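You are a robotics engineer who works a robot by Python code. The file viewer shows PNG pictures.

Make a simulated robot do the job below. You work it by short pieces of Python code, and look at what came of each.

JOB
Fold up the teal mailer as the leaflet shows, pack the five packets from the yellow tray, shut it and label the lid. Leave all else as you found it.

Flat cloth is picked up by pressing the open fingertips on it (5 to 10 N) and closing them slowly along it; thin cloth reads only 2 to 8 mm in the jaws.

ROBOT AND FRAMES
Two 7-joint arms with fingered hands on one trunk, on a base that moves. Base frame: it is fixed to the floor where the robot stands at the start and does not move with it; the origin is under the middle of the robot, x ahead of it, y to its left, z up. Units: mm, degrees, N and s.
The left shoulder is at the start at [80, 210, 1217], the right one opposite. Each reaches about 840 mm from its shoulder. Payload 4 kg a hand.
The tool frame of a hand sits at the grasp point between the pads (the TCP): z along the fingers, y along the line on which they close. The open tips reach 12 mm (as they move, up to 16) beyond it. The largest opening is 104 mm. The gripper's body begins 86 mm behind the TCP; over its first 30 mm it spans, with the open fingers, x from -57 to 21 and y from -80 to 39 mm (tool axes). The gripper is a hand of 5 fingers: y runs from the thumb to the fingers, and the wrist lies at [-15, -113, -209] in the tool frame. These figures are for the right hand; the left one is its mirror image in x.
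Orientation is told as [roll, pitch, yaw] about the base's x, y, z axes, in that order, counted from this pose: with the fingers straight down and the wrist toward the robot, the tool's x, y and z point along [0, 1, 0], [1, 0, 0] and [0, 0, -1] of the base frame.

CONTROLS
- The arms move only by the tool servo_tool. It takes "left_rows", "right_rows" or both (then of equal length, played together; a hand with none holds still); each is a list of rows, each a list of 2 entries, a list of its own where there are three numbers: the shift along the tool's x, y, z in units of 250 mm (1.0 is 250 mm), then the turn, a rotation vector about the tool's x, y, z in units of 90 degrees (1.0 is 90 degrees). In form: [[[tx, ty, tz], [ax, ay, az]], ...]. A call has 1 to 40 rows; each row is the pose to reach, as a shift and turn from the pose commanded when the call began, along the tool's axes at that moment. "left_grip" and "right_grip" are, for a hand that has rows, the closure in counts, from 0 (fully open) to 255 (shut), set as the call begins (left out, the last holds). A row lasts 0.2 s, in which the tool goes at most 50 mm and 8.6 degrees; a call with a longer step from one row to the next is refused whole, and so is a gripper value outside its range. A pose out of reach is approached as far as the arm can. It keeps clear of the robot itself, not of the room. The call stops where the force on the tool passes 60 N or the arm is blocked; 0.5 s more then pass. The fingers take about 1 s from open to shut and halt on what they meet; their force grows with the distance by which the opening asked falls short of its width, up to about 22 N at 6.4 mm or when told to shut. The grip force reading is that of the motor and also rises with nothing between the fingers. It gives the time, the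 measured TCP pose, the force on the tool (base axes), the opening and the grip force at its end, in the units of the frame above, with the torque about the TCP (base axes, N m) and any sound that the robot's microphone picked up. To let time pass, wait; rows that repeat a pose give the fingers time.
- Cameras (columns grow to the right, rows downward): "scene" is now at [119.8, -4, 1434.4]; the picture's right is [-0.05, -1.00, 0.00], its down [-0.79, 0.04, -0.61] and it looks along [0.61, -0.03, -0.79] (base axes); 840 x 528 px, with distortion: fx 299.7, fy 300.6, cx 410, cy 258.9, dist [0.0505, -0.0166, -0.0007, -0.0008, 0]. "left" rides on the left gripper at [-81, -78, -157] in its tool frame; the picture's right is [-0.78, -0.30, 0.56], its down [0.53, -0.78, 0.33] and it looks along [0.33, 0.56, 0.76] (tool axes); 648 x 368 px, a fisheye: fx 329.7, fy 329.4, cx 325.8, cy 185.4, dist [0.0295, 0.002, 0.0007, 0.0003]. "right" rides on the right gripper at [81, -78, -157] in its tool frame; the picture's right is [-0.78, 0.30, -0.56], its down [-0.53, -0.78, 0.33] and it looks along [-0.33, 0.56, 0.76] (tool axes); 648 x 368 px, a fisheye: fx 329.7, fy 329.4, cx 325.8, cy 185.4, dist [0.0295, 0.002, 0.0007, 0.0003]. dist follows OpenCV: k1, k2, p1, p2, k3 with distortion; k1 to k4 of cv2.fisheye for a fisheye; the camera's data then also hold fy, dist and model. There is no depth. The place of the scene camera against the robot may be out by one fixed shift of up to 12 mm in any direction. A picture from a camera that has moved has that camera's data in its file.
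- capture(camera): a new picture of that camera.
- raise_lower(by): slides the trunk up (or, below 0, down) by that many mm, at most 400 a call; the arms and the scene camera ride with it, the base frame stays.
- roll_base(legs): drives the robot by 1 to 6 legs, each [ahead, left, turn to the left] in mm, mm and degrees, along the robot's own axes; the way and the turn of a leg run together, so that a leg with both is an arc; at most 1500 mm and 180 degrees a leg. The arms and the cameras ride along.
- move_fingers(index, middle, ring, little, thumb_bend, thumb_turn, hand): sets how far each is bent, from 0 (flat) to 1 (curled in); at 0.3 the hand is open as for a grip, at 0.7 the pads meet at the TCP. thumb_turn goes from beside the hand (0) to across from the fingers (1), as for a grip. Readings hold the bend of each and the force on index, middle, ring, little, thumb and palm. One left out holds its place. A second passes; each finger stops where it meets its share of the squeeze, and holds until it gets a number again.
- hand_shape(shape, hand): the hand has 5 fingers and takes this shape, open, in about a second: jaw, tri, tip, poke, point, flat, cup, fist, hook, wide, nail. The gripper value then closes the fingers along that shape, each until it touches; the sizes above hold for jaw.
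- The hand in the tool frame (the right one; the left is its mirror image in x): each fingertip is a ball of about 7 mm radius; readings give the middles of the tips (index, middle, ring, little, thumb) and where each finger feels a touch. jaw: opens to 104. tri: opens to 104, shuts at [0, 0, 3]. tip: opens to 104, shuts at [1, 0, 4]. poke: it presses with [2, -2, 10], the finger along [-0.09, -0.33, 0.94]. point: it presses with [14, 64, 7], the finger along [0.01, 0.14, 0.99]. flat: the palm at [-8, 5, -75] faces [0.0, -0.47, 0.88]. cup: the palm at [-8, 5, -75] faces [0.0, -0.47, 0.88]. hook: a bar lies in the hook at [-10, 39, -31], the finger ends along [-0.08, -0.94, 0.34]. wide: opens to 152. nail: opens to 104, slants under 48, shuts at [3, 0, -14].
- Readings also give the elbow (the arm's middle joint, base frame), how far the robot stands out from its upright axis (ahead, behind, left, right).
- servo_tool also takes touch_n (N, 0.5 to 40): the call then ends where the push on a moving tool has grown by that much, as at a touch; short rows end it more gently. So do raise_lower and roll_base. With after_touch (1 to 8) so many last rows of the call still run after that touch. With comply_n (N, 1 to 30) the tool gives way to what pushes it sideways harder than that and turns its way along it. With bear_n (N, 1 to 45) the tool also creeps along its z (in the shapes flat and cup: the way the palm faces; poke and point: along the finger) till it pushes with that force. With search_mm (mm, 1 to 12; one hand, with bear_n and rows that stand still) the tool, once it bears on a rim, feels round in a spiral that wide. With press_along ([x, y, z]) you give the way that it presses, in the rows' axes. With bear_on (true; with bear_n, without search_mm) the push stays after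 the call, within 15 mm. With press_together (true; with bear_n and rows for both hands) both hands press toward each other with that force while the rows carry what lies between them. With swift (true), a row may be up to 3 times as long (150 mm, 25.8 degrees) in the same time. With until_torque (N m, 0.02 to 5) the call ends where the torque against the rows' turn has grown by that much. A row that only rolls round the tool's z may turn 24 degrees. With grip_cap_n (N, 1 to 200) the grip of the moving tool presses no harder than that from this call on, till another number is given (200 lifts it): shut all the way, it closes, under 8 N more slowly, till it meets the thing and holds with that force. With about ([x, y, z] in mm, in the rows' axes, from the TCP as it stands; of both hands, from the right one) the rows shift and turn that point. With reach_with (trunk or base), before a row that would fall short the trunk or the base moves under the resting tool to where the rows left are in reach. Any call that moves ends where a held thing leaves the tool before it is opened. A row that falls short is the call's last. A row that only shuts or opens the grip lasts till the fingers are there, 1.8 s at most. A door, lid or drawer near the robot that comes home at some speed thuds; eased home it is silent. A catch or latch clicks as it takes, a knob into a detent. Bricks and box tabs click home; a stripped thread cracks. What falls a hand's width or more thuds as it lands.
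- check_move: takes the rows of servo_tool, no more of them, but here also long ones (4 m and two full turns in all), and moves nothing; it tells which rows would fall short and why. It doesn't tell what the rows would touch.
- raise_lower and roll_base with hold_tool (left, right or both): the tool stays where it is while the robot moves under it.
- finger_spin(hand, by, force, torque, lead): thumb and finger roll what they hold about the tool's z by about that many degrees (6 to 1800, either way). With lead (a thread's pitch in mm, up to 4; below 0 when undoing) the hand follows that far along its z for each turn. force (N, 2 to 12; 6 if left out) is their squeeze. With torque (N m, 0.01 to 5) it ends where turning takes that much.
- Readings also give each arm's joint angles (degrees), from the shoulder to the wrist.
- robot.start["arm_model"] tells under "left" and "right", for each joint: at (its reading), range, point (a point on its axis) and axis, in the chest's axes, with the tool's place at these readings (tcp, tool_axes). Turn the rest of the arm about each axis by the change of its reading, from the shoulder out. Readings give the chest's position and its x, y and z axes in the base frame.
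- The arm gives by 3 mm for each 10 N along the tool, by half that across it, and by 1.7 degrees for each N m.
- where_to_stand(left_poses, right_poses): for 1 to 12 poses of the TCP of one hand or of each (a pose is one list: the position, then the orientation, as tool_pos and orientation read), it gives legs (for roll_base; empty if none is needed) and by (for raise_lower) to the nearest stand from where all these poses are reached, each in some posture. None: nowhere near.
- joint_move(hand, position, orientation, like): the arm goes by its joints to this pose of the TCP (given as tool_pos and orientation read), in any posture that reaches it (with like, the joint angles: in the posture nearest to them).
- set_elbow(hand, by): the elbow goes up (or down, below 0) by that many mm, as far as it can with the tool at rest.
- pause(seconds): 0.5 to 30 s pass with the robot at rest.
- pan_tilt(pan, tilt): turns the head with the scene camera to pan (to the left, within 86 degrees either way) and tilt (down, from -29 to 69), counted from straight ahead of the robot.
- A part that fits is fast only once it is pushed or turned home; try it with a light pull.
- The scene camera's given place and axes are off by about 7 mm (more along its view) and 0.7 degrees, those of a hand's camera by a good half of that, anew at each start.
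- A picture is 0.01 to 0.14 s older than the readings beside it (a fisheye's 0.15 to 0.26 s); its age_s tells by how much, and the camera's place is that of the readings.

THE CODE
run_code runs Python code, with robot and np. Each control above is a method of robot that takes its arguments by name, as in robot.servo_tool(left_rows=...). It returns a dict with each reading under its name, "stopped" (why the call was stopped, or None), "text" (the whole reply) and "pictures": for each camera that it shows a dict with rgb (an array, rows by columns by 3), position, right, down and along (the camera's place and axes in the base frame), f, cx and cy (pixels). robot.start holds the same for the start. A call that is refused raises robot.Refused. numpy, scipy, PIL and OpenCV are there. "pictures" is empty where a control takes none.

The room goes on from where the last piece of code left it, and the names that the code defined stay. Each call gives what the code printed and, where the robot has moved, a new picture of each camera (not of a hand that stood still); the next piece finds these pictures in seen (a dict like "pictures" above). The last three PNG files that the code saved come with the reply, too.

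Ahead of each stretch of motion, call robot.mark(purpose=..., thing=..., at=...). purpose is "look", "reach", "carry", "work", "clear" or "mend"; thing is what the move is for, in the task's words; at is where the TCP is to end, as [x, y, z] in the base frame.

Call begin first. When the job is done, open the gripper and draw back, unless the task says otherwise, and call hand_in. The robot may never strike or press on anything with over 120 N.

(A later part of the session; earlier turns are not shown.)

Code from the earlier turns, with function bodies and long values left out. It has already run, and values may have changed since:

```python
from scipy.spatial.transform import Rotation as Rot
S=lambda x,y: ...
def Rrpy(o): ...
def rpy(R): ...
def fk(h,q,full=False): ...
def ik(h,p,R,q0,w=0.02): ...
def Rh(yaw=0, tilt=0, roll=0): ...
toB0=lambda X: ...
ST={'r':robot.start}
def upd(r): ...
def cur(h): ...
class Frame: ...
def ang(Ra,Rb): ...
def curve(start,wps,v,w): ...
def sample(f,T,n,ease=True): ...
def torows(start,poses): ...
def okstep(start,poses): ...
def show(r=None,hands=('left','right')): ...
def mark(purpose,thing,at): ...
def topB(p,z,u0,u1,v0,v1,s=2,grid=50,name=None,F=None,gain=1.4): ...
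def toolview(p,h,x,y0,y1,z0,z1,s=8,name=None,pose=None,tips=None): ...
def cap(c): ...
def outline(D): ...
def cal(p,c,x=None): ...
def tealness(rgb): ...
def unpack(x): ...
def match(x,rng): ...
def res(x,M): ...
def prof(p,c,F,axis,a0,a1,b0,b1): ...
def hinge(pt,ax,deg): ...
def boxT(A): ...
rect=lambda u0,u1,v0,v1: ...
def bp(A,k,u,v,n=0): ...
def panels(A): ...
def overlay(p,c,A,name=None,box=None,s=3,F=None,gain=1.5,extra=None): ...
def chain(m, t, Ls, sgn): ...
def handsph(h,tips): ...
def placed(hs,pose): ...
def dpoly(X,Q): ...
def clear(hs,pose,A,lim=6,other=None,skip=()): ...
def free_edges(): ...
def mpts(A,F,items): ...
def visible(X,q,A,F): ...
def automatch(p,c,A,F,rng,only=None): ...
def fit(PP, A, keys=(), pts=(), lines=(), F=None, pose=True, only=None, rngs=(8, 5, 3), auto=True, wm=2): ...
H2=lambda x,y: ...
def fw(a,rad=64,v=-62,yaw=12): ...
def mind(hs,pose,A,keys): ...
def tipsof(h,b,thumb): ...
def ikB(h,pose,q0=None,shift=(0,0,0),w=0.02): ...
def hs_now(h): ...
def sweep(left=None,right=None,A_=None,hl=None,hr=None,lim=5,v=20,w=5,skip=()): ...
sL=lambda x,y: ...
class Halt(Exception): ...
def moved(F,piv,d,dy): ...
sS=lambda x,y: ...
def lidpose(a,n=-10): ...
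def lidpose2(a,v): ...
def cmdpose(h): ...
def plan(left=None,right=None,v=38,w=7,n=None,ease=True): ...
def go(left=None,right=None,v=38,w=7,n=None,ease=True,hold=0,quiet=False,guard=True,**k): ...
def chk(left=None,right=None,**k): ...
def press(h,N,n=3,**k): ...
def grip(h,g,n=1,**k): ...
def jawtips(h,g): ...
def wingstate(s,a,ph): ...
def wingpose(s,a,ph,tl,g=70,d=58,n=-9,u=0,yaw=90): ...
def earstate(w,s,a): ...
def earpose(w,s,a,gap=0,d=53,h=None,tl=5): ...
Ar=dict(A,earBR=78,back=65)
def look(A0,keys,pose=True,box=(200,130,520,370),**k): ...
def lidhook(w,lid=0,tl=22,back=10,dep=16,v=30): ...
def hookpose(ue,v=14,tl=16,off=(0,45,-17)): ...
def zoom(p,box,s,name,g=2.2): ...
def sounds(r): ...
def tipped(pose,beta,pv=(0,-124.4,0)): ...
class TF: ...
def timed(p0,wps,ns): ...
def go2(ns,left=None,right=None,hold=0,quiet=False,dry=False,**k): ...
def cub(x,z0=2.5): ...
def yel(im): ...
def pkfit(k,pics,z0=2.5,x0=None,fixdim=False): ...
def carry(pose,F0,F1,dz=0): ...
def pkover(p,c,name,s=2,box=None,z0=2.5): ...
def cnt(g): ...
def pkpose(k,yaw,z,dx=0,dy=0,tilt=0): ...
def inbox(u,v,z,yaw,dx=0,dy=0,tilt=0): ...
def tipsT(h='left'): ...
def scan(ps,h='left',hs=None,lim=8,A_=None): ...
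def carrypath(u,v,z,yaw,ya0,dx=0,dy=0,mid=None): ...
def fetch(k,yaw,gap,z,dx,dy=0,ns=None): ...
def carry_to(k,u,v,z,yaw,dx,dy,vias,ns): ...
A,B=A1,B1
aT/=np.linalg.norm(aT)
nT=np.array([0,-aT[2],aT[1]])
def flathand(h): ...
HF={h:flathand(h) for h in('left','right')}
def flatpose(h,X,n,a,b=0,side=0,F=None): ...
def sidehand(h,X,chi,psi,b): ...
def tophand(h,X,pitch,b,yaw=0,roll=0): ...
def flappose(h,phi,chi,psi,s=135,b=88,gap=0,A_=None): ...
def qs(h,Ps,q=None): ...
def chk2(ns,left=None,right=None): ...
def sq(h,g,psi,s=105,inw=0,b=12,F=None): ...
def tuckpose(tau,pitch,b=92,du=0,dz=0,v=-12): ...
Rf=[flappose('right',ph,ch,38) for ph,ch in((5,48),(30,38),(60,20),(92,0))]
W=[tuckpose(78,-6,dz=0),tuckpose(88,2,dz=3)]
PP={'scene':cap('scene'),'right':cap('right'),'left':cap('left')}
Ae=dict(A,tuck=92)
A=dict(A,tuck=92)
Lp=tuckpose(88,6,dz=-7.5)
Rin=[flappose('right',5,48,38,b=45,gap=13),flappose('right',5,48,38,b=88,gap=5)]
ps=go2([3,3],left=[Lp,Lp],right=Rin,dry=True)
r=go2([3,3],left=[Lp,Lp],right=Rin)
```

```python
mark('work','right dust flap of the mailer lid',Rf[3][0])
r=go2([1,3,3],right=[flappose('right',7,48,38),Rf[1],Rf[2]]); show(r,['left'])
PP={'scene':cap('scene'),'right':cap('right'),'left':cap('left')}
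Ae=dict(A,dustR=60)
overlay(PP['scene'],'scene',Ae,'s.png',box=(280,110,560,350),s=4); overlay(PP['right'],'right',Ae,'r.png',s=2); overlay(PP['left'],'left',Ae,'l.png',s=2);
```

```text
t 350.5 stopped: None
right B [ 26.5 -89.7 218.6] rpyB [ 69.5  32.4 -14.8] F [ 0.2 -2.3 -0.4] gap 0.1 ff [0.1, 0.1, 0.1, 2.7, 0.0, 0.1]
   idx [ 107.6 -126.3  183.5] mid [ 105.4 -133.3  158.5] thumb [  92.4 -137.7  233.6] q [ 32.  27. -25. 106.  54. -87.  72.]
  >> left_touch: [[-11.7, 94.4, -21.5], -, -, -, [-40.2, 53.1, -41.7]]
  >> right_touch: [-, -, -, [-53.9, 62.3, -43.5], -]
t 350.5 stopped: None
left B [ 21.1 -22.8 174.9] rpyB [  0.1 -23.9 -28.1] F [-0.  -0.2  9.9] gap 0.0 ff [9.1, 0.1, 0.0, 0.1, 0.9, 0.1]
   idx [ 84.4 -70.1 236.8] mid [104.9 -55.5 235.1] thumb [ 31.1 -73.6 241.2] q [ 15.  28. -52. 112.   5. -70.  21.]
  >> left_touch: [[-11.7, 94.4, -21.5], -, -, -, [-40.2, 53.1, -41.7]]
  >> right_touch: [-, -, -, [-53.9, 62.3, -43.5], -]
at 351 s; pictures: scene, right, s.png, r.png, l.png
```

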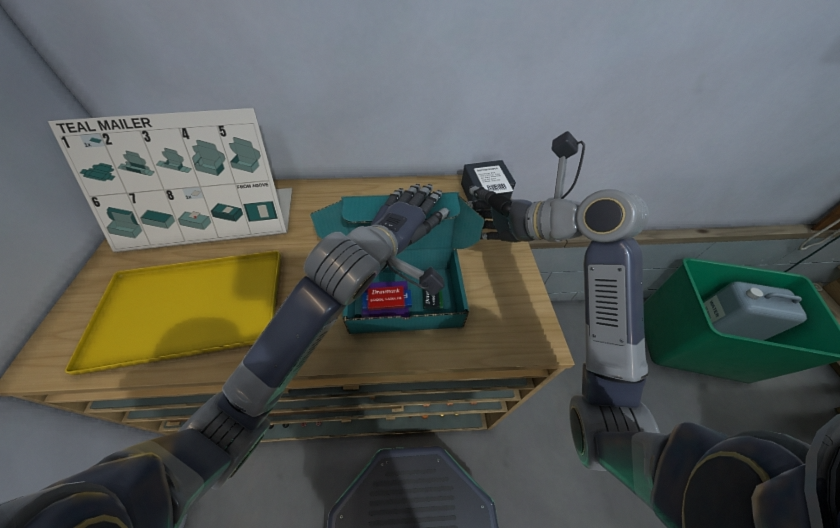

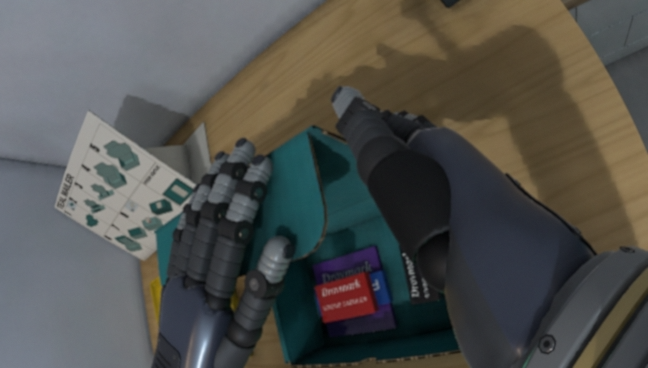

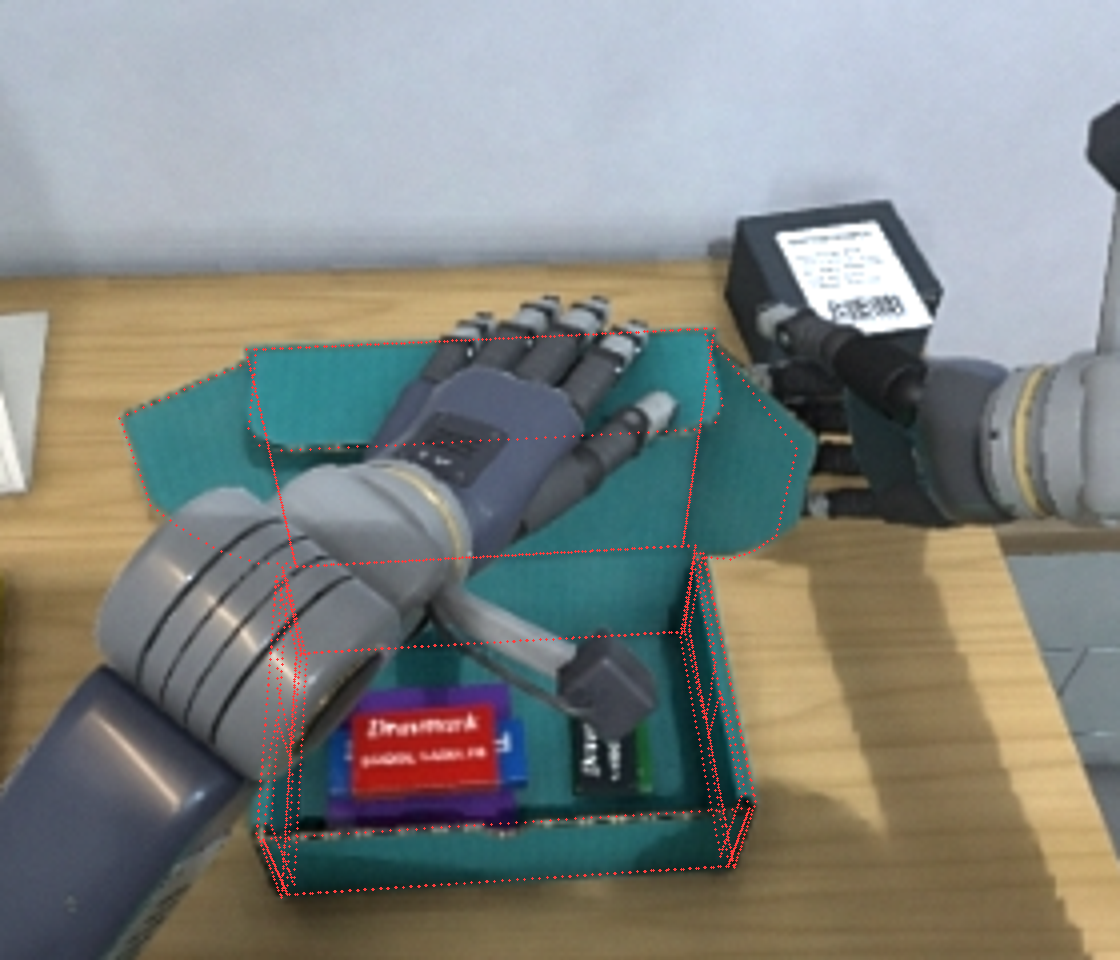

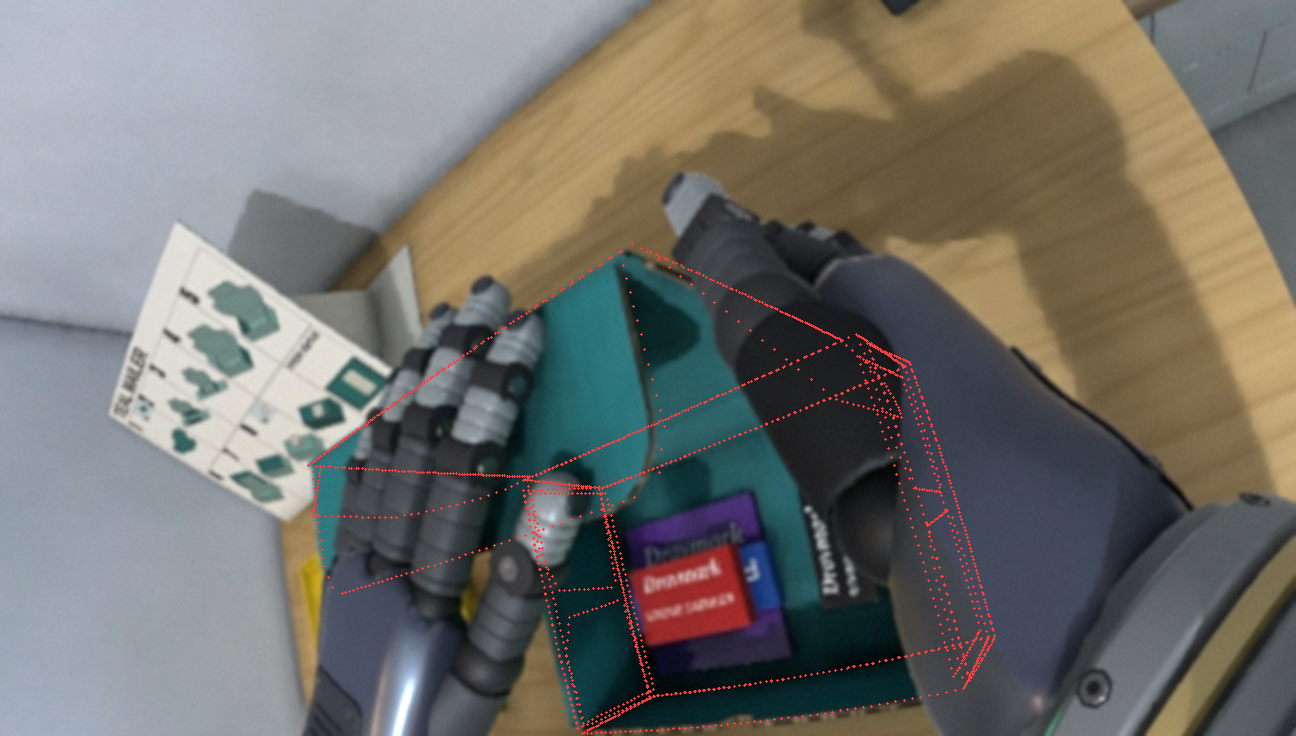

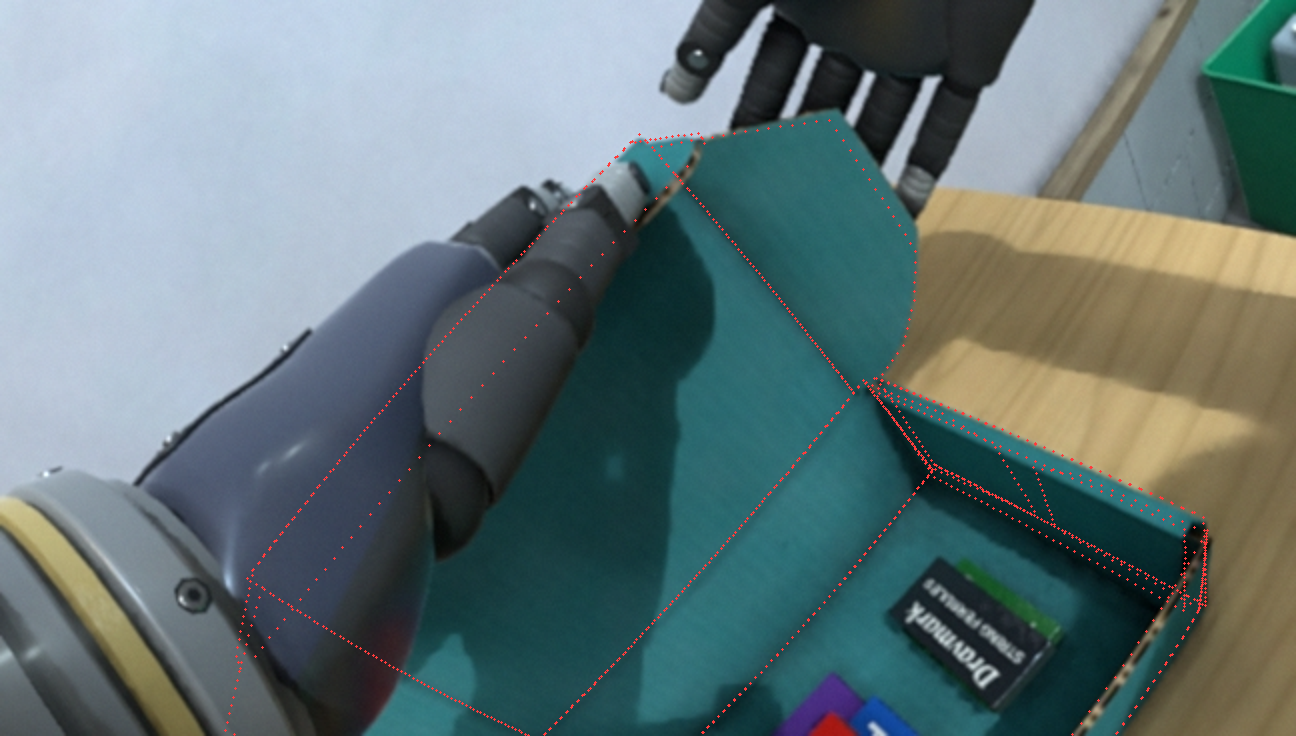

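```python
r=go2([4],right=[flappose('right',91,0,38)]); show(r,['left'])
PP={'scene':cap('scene'),'right':cap('right'),'left':cap('left')}
Ae=dict(A,dustR=90)
overlay(PP['scene'],'scene',Ae,'s.png',box=(280,110,560,350),s=4); overlay(PP['right'],'right',Ae,'r.png',s=2); overlay(PP['left'],'left',Ae,'l.png',s=2);
```

```text
t 352.0 stopped: None
right B [ 35.6 -52.6 219.2] rpyB [ 69.7  32.9 -34.4] F [ 1.  -3.1 -0.4] gap 0.1 ff [0.6, 0.0, 0.1, 2.0, 0.0, 0.0]
   idx [ 100.7 -116.7  184.3] mid [  94.8 -119.8  158.2] thumb [  81.5 -120.1  233.4] q [ 22.  20. -30. 117.  26. -79.  97.]
  >> left_touch: [[-12.0, 94.1, -21.5], -, -, -, [-40.1, 53.2, -40.4]]
  >> right_touch: [[11.6, 76.6, -25.8], -, -, [-52.5, 72.2, -31.8], -]
t 352.0 stopped: None
left B [ 21.  -22.5 175.3] rpyB [ -0.1 -23.9 -28.2] F [-0.9 -1.  10.2] gap 0.0 ff [9.7, 0.0, 0.0, 0.0, 0.8, 0.1]
   idx [ 83.2 -69.2 236.7] mid [104.8 -55.3 235.5] thumb [ 30.9 -73.2 241.7] q [ 15.  28. -52. 112.   5. -69.  21.]
  >> left_touch: [[-12.0, 94.1, -21.5], -, -, -, [-40.1, 53.2, -40.4]]
  >> right_touch: [[11.6, 76.6, -25.8], -, -, [-52.5, 72.2, -31.8], -]
at 352 s; pictures: scene, right, s.png, r.png, l.png
```

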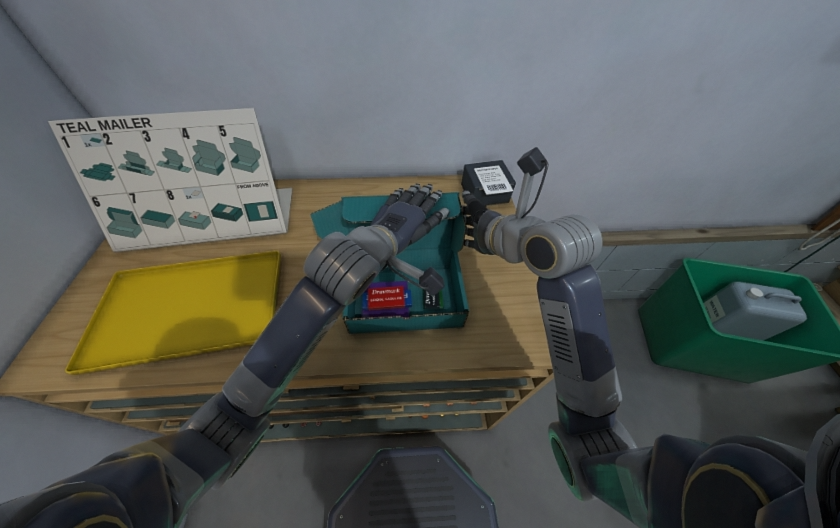

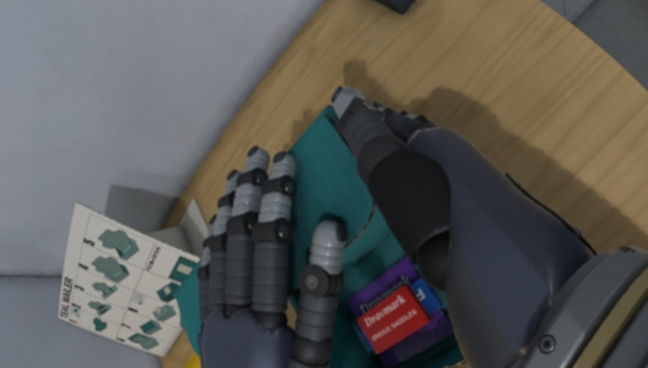

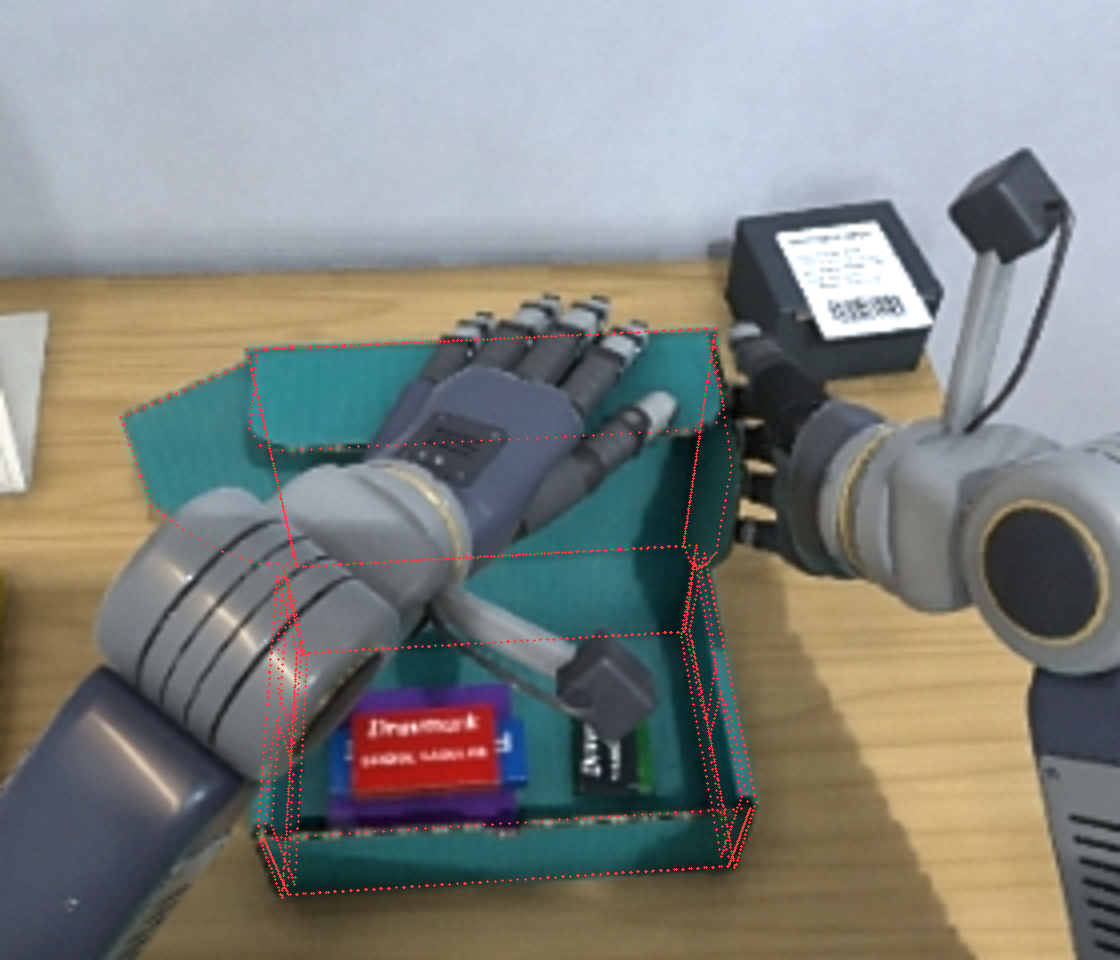

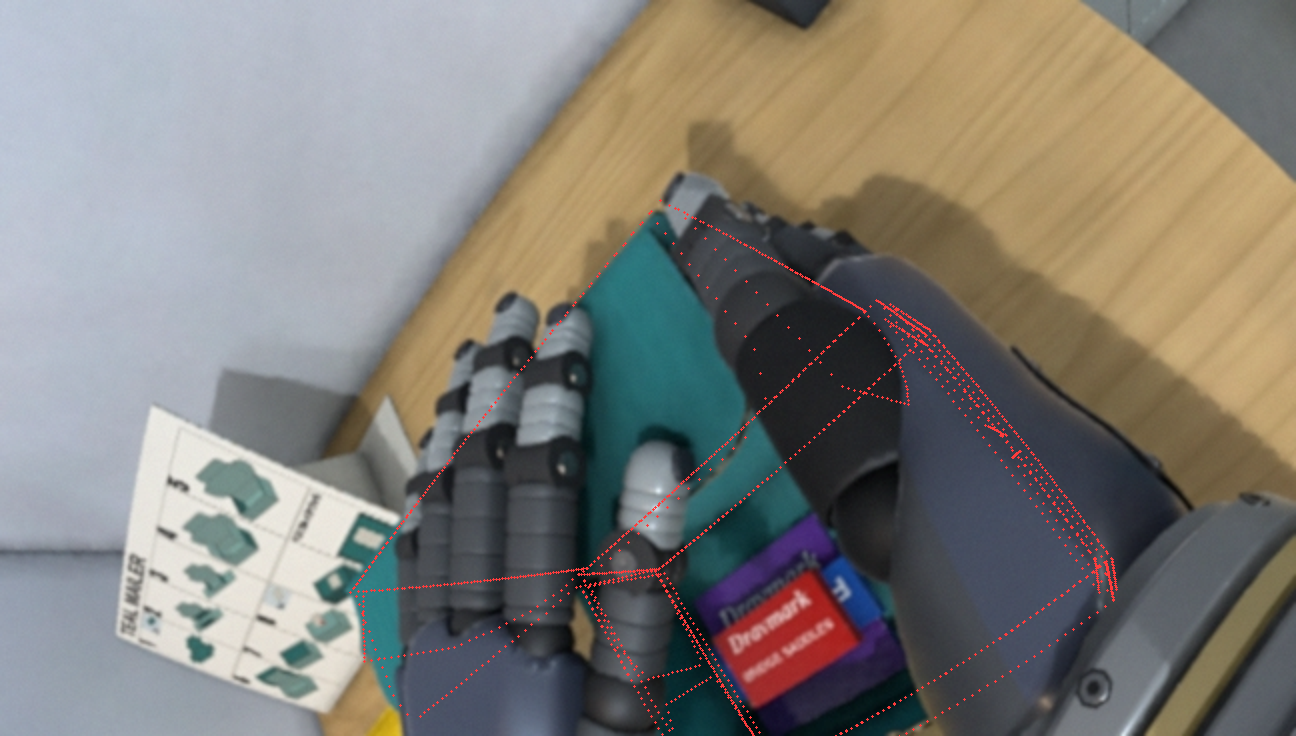

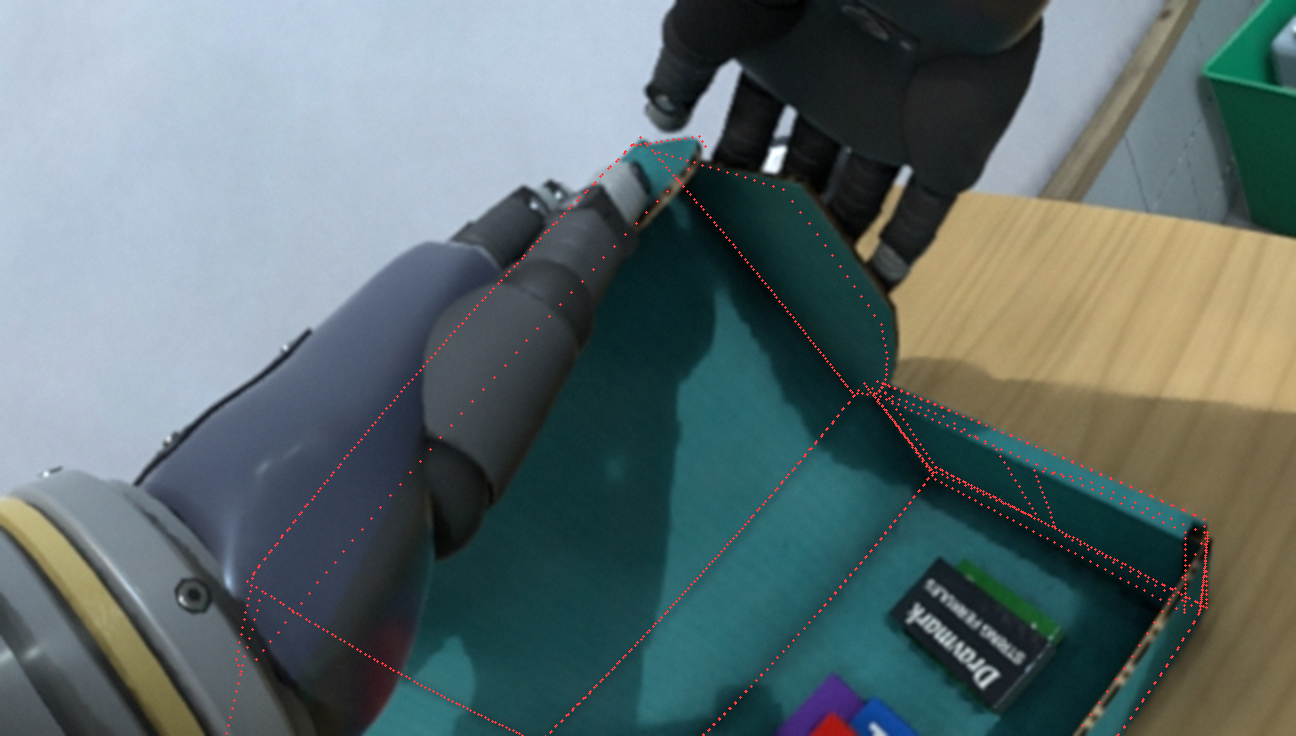

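```python
def mixR(R1,R2,t): return R1@Rot.from_rotvec(t*Rot.from_matrix(R1.T@R2).as_rotvec()).as_matrix()
def atpt(h,X,R,b=88):
    loc=np.array([(10.5 if h=='left' else -10.5),105.5,-19])-b*aT+7.5*nT
    return B.w(X)-R@loc,R
Lpre=flappose('left',11,5,38,gap=9)
up=tuckpose(30,0,dz=12,v=0)
M1=atpt('left',[66,110,322],mixR(up[1],Lpre[1],0.4)); M2=atpt('left',[74,185,272],mixR(up[1],Lpre[1],0.8))
Lw=[tuckpose(80,-2,dz=0),tuckpose(55,-6),up,M1,M2,Lpre]
Rb=flappose('right',60,20,38)
Rw=[flappose('right',72,12,38),Rb,Rb,Rb,Rb,Rb]
ns=[2,2,2,5,5,4]
print(ang(up[1],Lpre[1]))
ps=go2(ns,left=Lw,right=Rw,dry=True)
Ar=dict(A,tuck=32,dustR=55)
for i in range(5,20): print(i,np.round(B.l(ps['left'][i][0])),clear(HF['left'],ps['left'][i],Ar,lim=14))
qs('left',[('w',p) for p in Lw]+[('f%d'%ph,flappose('left',ph,ch,38)) for ph,ch in((11,5),(35,5),(60,4),(91,0))])
```

```text
104.92741693315418
Traceback (most recent call last):
  File "code153", line 13, in <module>
    ps=go2(ns,left=Lw,right=Rw,dry=True)
  File "code101", line 11, in go2
    for h in ps: assert okstep(cmdpose(h),ps[h]),'step too long '+h
                        ~~~~~~^^^^^^^^^^^^^^^^^^
AssertionError: step too long left
at 352 s; pictures: none, as the robot has not moved
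```

```python
M1=atpt('left',[66,110,322],mixR(up[1],Lpre[1],0.38)); M2=atpt('left',[74,185,272],mixR(up[1],Lpre[1],0.75))
Lw=[tuckpose(80,-1,dz=0),tuckpose(55,-4),up,M1,M2,Lpre]
ns=[2,2,2,6,5,5]
ps=go2(ns,left=Lw,right=Rw,dry=True)
Ar=dict(A,tuck=32,dustR=55)
for i in range(5,22): print(i,np.round(B.l(ps['left'][i][0])),clear(HF['left'],ps['left'][i],Ar,lim=14))
qs('left',[('w',p) for p in Lw]+[('f%d'%ph,flappose('left',ph,ch,38)) for ph,ch in((11,5),(35,5),(60,4),(91,0))])
```

```text
Traceback (most recent call last):
  File "code154", line 4, in <module>
    ps=go2(ns,left=Lw,right=Rw,dry=True)
  File "code101", line 11, in go2
    for h in ps: assert okstep(cmdpose(h),ps[h]),'step too long '+h
                        ~~~~~~^^^^^^^^^^^^^^^^^^
AssertionError: step too long left
at 352 s; pictures: none, as the robot has not moved
```

```python
def steps(h,W,ns):
    p=[cmdpose(h)]+timed(cmdpose(h),W,ns); print([(round(np.linalg.norm(a[0]-b[0])),round(ang(a[1],b[1]),1)) for a,b in zip(p[:-1],p[1:])])
steps('left',Lw,ns)
ns=[2,2,2,6,6,5]
steps('left',Lw,ns)
```

```text
[(6, np.float64(2.9)), (11, np.float64(3.9)), (14, np.float64(2.0)), (17, np.float64(1.0)), (20, np.float64(1.7)), (19, np.float64(2.3)), (14, np.float64(2.2)), (16, np.float64(5.2)), (17, np.float64(7.4)), (16, np.float64(8.6)), (15, np.float64(8.7)), (13, np.float64(7.9)), (14, np.float64(7.6)), (16, np.float64(8.2)), (15, np.float64(8.3)), (12, np.float64(7.8)), (8, np.float64(6.9)), (8, np.float64(6.7)), (12, np.float64(7.0)), (12, np.float64(6.3)), (9, np.float64(4.5)), (4, np.float64(1.7))]
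[(6, np.float64(2.9)), (11, np.float64(3.9)), (14, np.float64(2.0)), (17, np.float64(1.0)), (20, np.float64(1.7)), (19, np.float64(2.3)), (14, np.float64(2.3)), (16, np.float64(5.4)), (17, np.float64(7.6)), (17, np.float64(8.7)), (15, np.float64(8.6)), (13, np.float64(7.5)), (12, np.float64(6.6)), (13, np.float64(6.7)), (13, np.float64(6.7)), (11, np.float64(6.5)), (9, np.float64(6.3)), (6, np.float64(6.0)), (8, np.float64(6.4)), (11, np.float64(7.0)), (12, np.float64(6.4)), (9, np.float64(4.7)), (4, np.float64(1.8))]
at 352 s; pictures: none, as the robot has not moved
```

```python
ns=[2,2,2,7,5,5]
steps('left',Lw,ns)
ps=go2(ns,left=Lw,right=Rw,dry=True)
Ar=dict(A,tuck=32,dustR=55)
for i in range(5,23): print(i,np.round(B.l(ps['left'][i][0])),clear(HF['left'],ps['left'][i],Ar,lim=14))
qs('left',[('w',p) for p in Lw]+[('f%d'%ph,flappose('left',ph,ch,38)) for ph,ch in((11,5),(35,5),(60,4),(91,0))])
```

```text
[(6, np.float64(2.9)), (11, np.float64(3.9)), (14, np.float64(2.0)), (17, np.float64(1.0)), (21, np.float64(1.7)), (18, np.float64(2.3)), (13, np.float64(1.7)), (13, np.float64(3.9)), (14, np.float64(5.6)), (14, np.float64(6.8)), (14, np.float64(7.5)), (13, np.float64(7.6)), (12, np.float64(7.1)), (13, np.float64(7.3)), (16, np.float64(8.2)), (15, np.float64(8.4)), (12, np.float64(8.0)), (8, np.float64(7.0)), (8, np.float64(6.7)), (12, np.float64(7.0)), (12, np.float64(6.3)), (9, np.float64(4.5)), (4, np.float64(1.7))]
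5 [ 63. -13. 244.] {'tuck:middle1': 13, 'tuck:thumb3': 13, 'tuck:index1': 12, 'tuck:palm': 7, 'tuck:thumb2': 12}
6 [ 64.  -3. 252.] {}
7 [ 62.   8. 259.] {}
8 [ 60.  20. 266.] {}
9 [ 57.  33. 271.] {}
10 [ 55.  45. 275.] {}
11 [ 53.  58. 278.] {}
12 [ 54.  70. 279.] {}
13 [ 56.  83. 277.] {}
14 [ 59.  98. 274.] {}
15 [ 63. 112. 269.] {}
16 [ 65. 122. 263.] {}
17 [ 67. 127. 257.] {}
18 [ 70. 127. 250.] {}
19 [ 75. 127. 239.] {}
20 [ 80. 127. 229.] {'dustL:palm': 10, 'dustL:ring1': 11}
21 [ 84. 126. 220.] {'dustL:middle1': 10, 'dustL:palm': 5, 'dustL:ring1': 10}
22 [ 86. 126. 217.] {'dustL:little1': 14, 'dustL:middle1': 8, 'dustL:palm': 3, 'dustL:ring1': 9}
   w [ 30. -26. 187.] [ 16.  27. -53. 112.   3. -63.  21.] 0.0
   w [ 45. -27. 214.] [ 15.  31. -51. 111.   4. -63.  22.] 0.0
   w [ 63. -13. 244.] [ 13.  41. -46. 108.  14. -71.  21.] 0.0
   w [ 54.  70. 279.] [ 19.  40. -29. 114.  29. -85.  42.] 0.0
   w [ 67. 127. 257.] [ 23.  33. -17. 109.  38. -87.  63.] 0.0
   w [ 86. 126. 217.] [ 20.  27. -14. 104.  39. -82.  80.] 0.0
   f11 [ 85. 117. 217.] [ 19.  27. -14. 104.  38. -81.  81.] 0.0
   f35 [ 60. 107. 218.] [ 19.  23. -15. 110.  36. -82.  83.] 0.0
   f60 [ 42.  86. 219.] [ 17.  20. -17. 115.  32. -82.  87.] 0.0
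   f91 [ 36.  53. 219.] [ 11.  19. -20. 117.  21. -80.  98.] 0.0
at 352 s; pictures: scene
```

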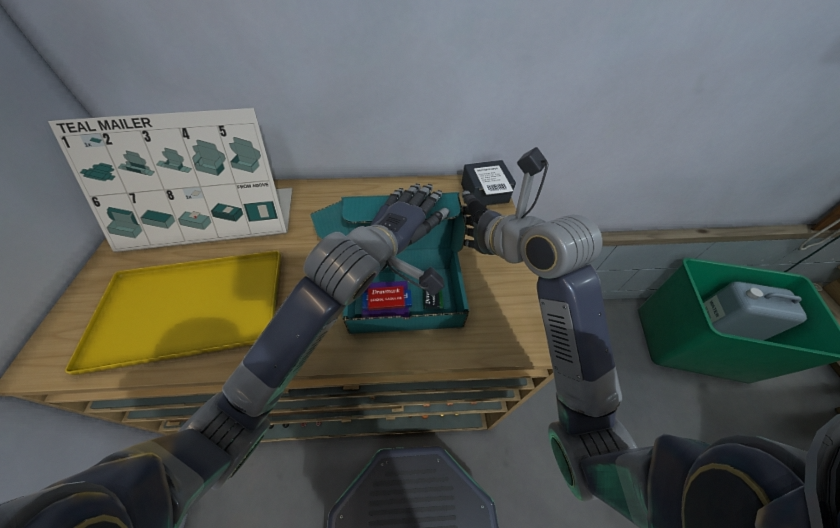

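```python
Lpre=flappose('left',11,5,38,gap=14); up=tuckpose(30,0,dz=12,v=-8)
M2=atpt('left',[74,188,272],mixR(up[1],Lpre[1],0.75))
Lw=[tuckpose(80,-1,dz=0),tuckpose(55,-4),up,M1,M2,Lpre]
mark('reach','left dust flap of the mailer lid',Lpre[0])
r=go2(ns,left=Lw,right=Rw)
A1,B1,PP=look(dict(A,tuck=33,dustR=55),['lid','tuck','dustL','dustR'],box=(280,110,560,350))
```

```text
t 357.1 stopped: None
left B [ 84.8 132.3 212.6] rpyB [-69.2  33.2  29.7] F [-0.  -0.2 -0.5] gap 96.4 ff [0.0, 0.0, 0.1, 0.0, 0.0, 0.1]
   idx [154.  193.8 177.2] mid [149.8 194.  151.8] thumb [137.5 196.1 227. ] q [ 18.  26. -10. 104.  38. -83.  78.]
right B [ 25.6 -85.2 216.5] rpyB [ 69.5  33.2 -14.3] F [0.5 0.5 0.3] gap 96.1 ff [0.0, 0.1, 0.0, 0.5, 0.0, 0.1]
   idx [ 109.7 -125.8  181. ] mid [ 104.1 -127.9  155.1] thumb [  92.1 -132.7  230.4] q [ 33.  28. -27. 106.  55. -87.  72.]
  >> right_touch: [-, -, -, [-55.0, 71.1, -32.0], -]
fit: shift [-0.8  0.2 -0.2] T pose [-52.6   2.7] 1.0 {'lid': 4, 'tuck': 33, 'dustL': 7, 'dustR': 58} n {'scene': 75, 'right': 26, 'left': 1} rms 0.41 []
at 357 s; pictures: scene, right, left, s.png, r.png, l.png
```

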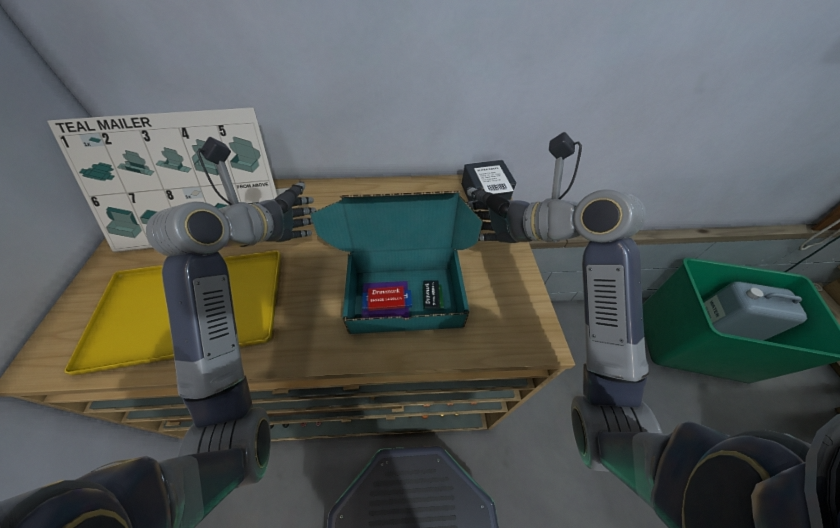

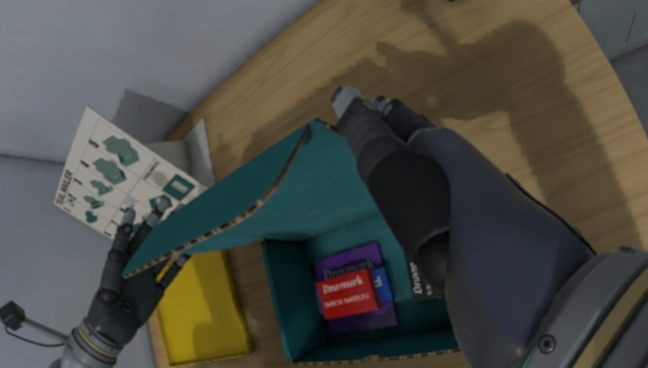

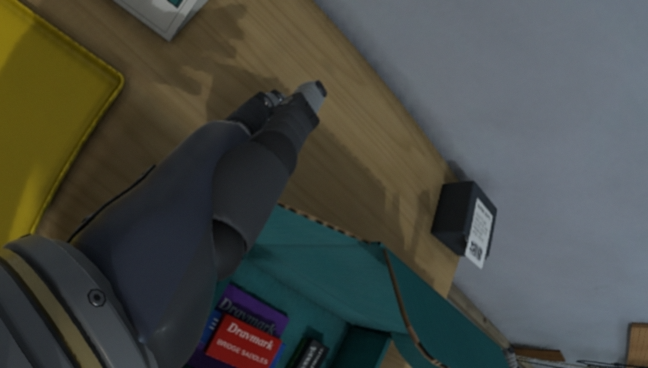

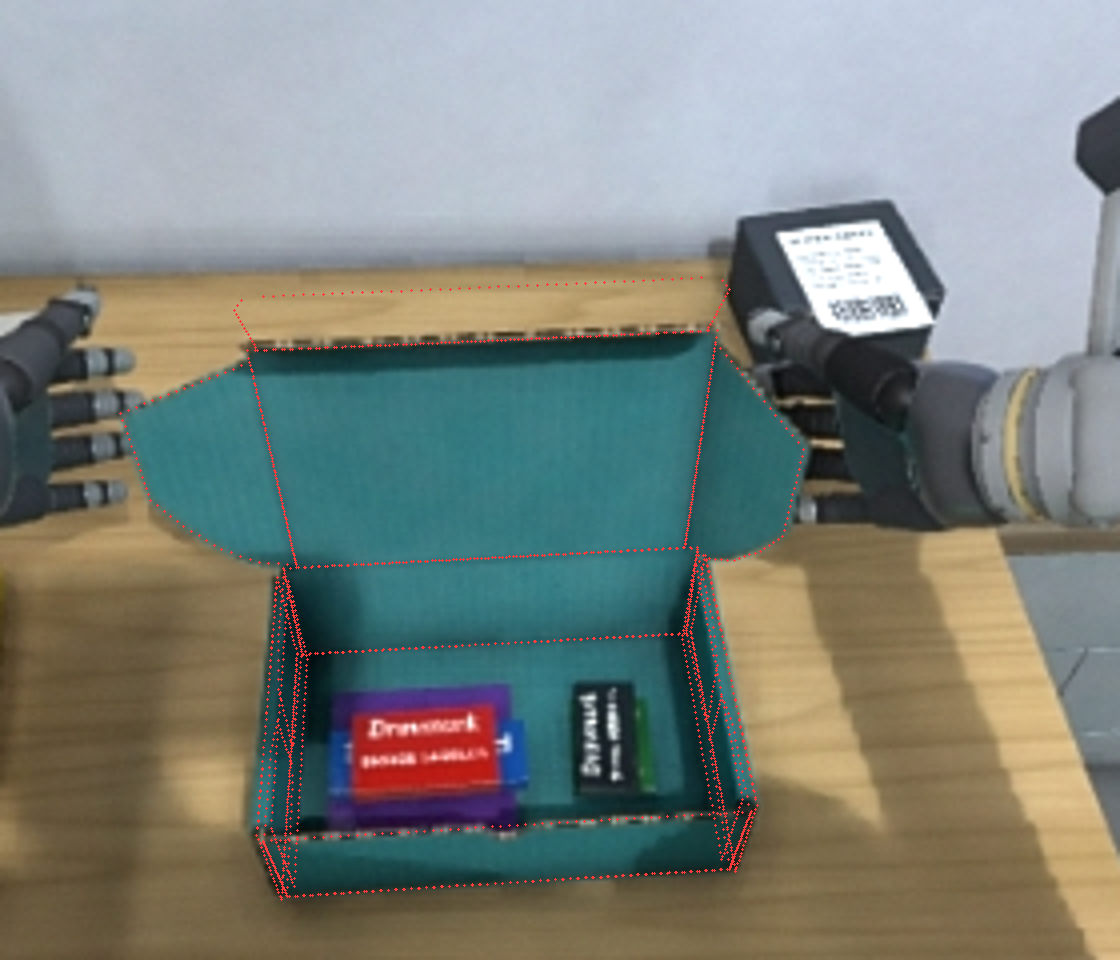

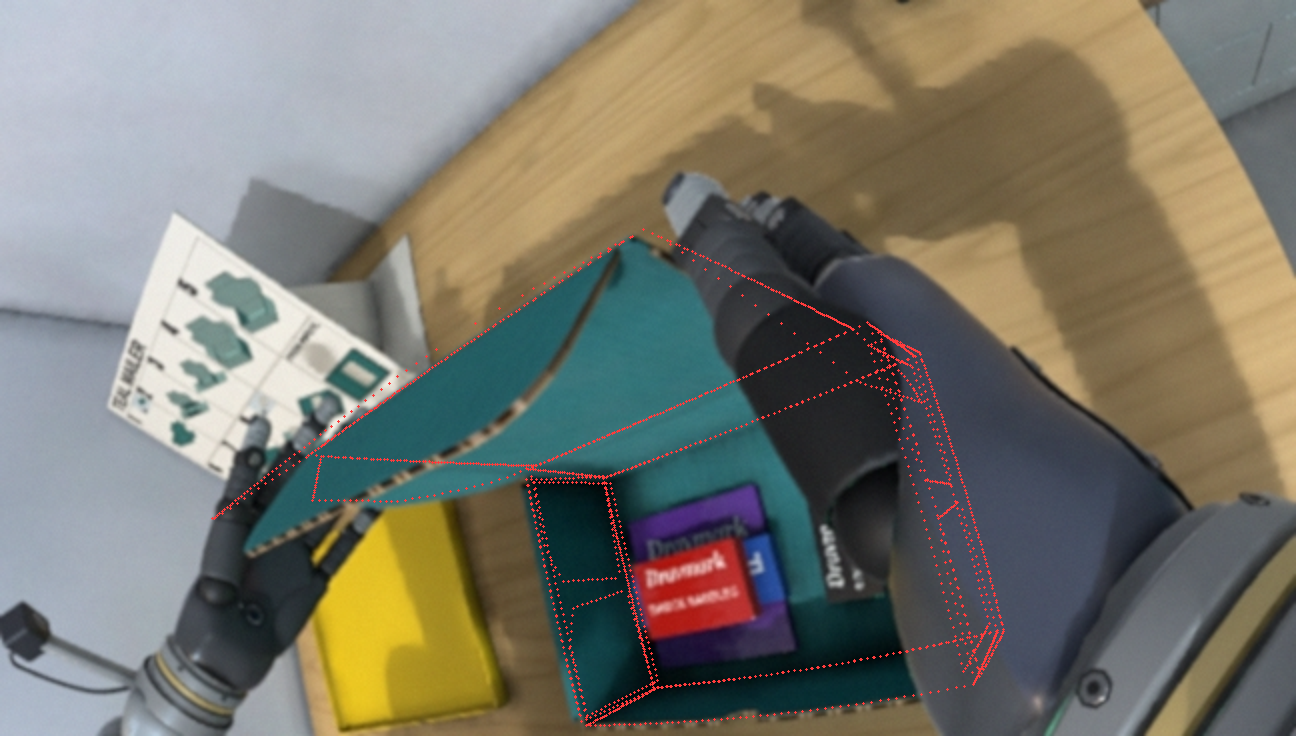

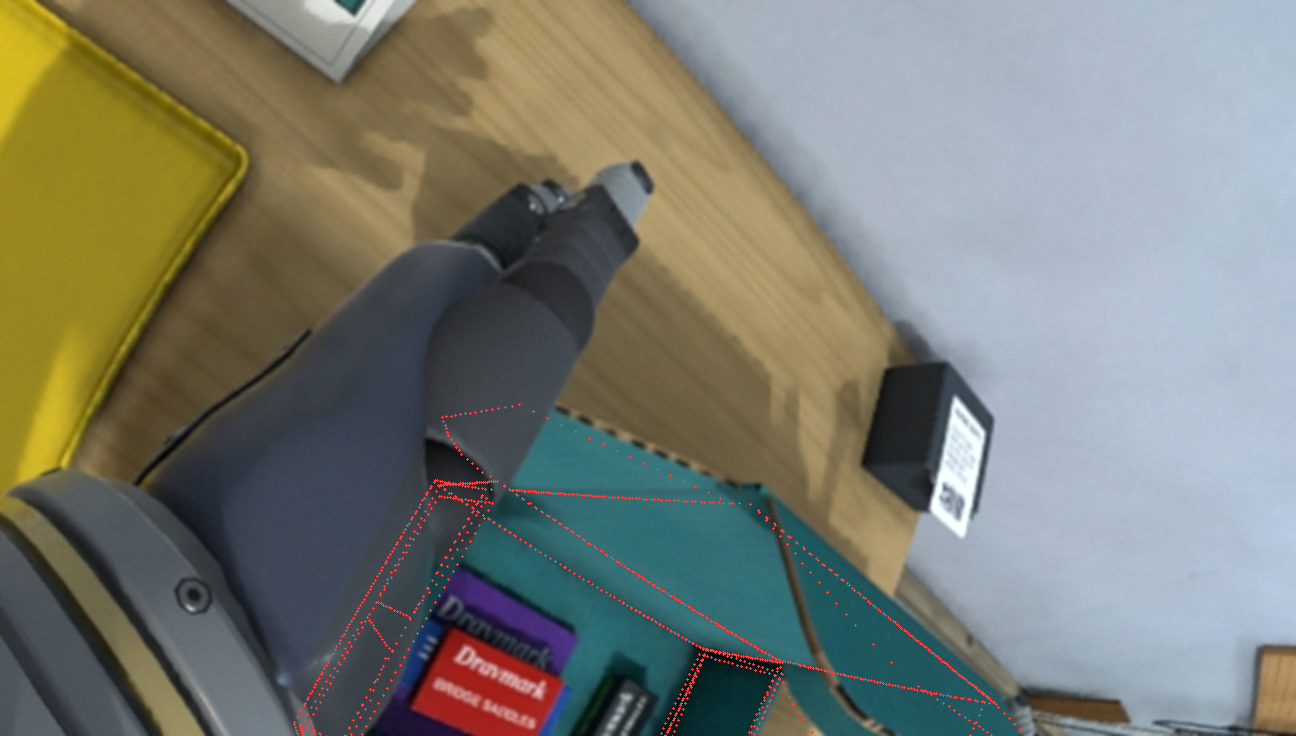

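```python
PP={'scene':cap('scene'),'right':cap('right'),'left':cap('left')}
pts=[('left','lid',(310,112.2),(381,242.5)),('right','lid',(310,-112.2),(315,119))]
A1,B1=fit(PP,dict(A,tuck=53,dustR=58),['back','lid','tuck','dustL','dustR'],pts=pts)
overlay(PP['scene'],'scene',A1,'s.png',box=(280,110,560,350),s=4,F=B1); overlay(PP['right'],'right',A1,'r.png',s=2,F=B1); overlay(PP['left'],'left',A1,'l.png',s=2,F=B1);
print(ST['r']['text'])
```

```text
fit: shift [-1.2  2.8 -1.3] T pose [-53.1   5.3] -0.1 {'back': 76, 'lid': 14, 'tuck': 49, 'dustL': 13, 'dustR': 45} n {'scene': 94, 'right': 23, 'left': 0} rms 1.85 [-6.5  2.   6.7 -3.3]
time_s: 357.1
left_tool_pos: [707.4, 179.0, 1012.6]
left_orientation: [-69.2, 33.2, 39.4]
left_force: [0.0, -0.2, -0.5]
left_torque: [-0.05, -0.01, 0.0]
left_finger_gap: 96.4
left_grasp_force: 0.1
left_shape: flat
left_bend: [0.0, 0.0, 0.0, 0.01, 0.7, 0.0]
left_finger forces: [0.0, 0.0, 0.1, 0.0, 0.0, 0.1]
left_fingertips: [[-11.9, 95.2, -24.9], [10.6, 106.1, -18.8], [32.9, 98.1, -24.0], [54.6, 74.7, -36.4], [-40.5, 56.9, -46.6]]
left_joint angles: [18.4, 26.0, -9.9, 104.3, 38.1, -83.0, 78.3]
left_elbow: [317.8, 243.5, 920.0]
right_tool_pos: [685.6, -45.4, 1016.5]
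right_orientation: [69.5, 33.2, -4.6]
right_force: [0.4, 0.6, 0.3]
right_torque: [-0.01, -0.01, 0.01]
right_finger_gap: 96.1
right_grasp_force: 0.0
right_shape: flat
right_bend: [0.0, 0.0, 0.01, 0.01, 0.7, 0.0]
right_finger forces: [0.0, 0.1, 0.0, 0.5, 0.0, 0.1]
right_fingertips: [[12.6, 96.0, -24.6], [-11.4, 106.0, -19.2], [-33.1, 96.3, -24.4], [-53.6, 75.3, -35.7], [39.6, 56.1, -46.4]]
right_touch: [-, -, -, [-55.0, 71.1, -32.0], -]
right_joint angles: [32.8, 27.6, -27.0, 106.0, 55.0, -87.1, 72.5]
right_elbow: [392.5, -286.3, 923.4]
left joints allow a turn about the tool's z of: [220.0, -110.0]
right joints allow a turn about the tool's z of: [130.0, -200.0]
trunk travel left (down, up): [-571.0, 269.0]
robot x, y, heading: [171.8, -31.4, 8.9]
stands out: [643.0, 270.0, 321.0, 339.0]
chest position: [174.3, -32.6, 1196.6]
chest axes: [[0.9883, 0.1524, -0.0025], [-0.1524, 0.9883, 0.0001], [0.0025, 0.0002, 1.0]]
head pan, tilt: [-2.9, 52.5]
at 357 s; pictures: s.png, r.png, l.png
```

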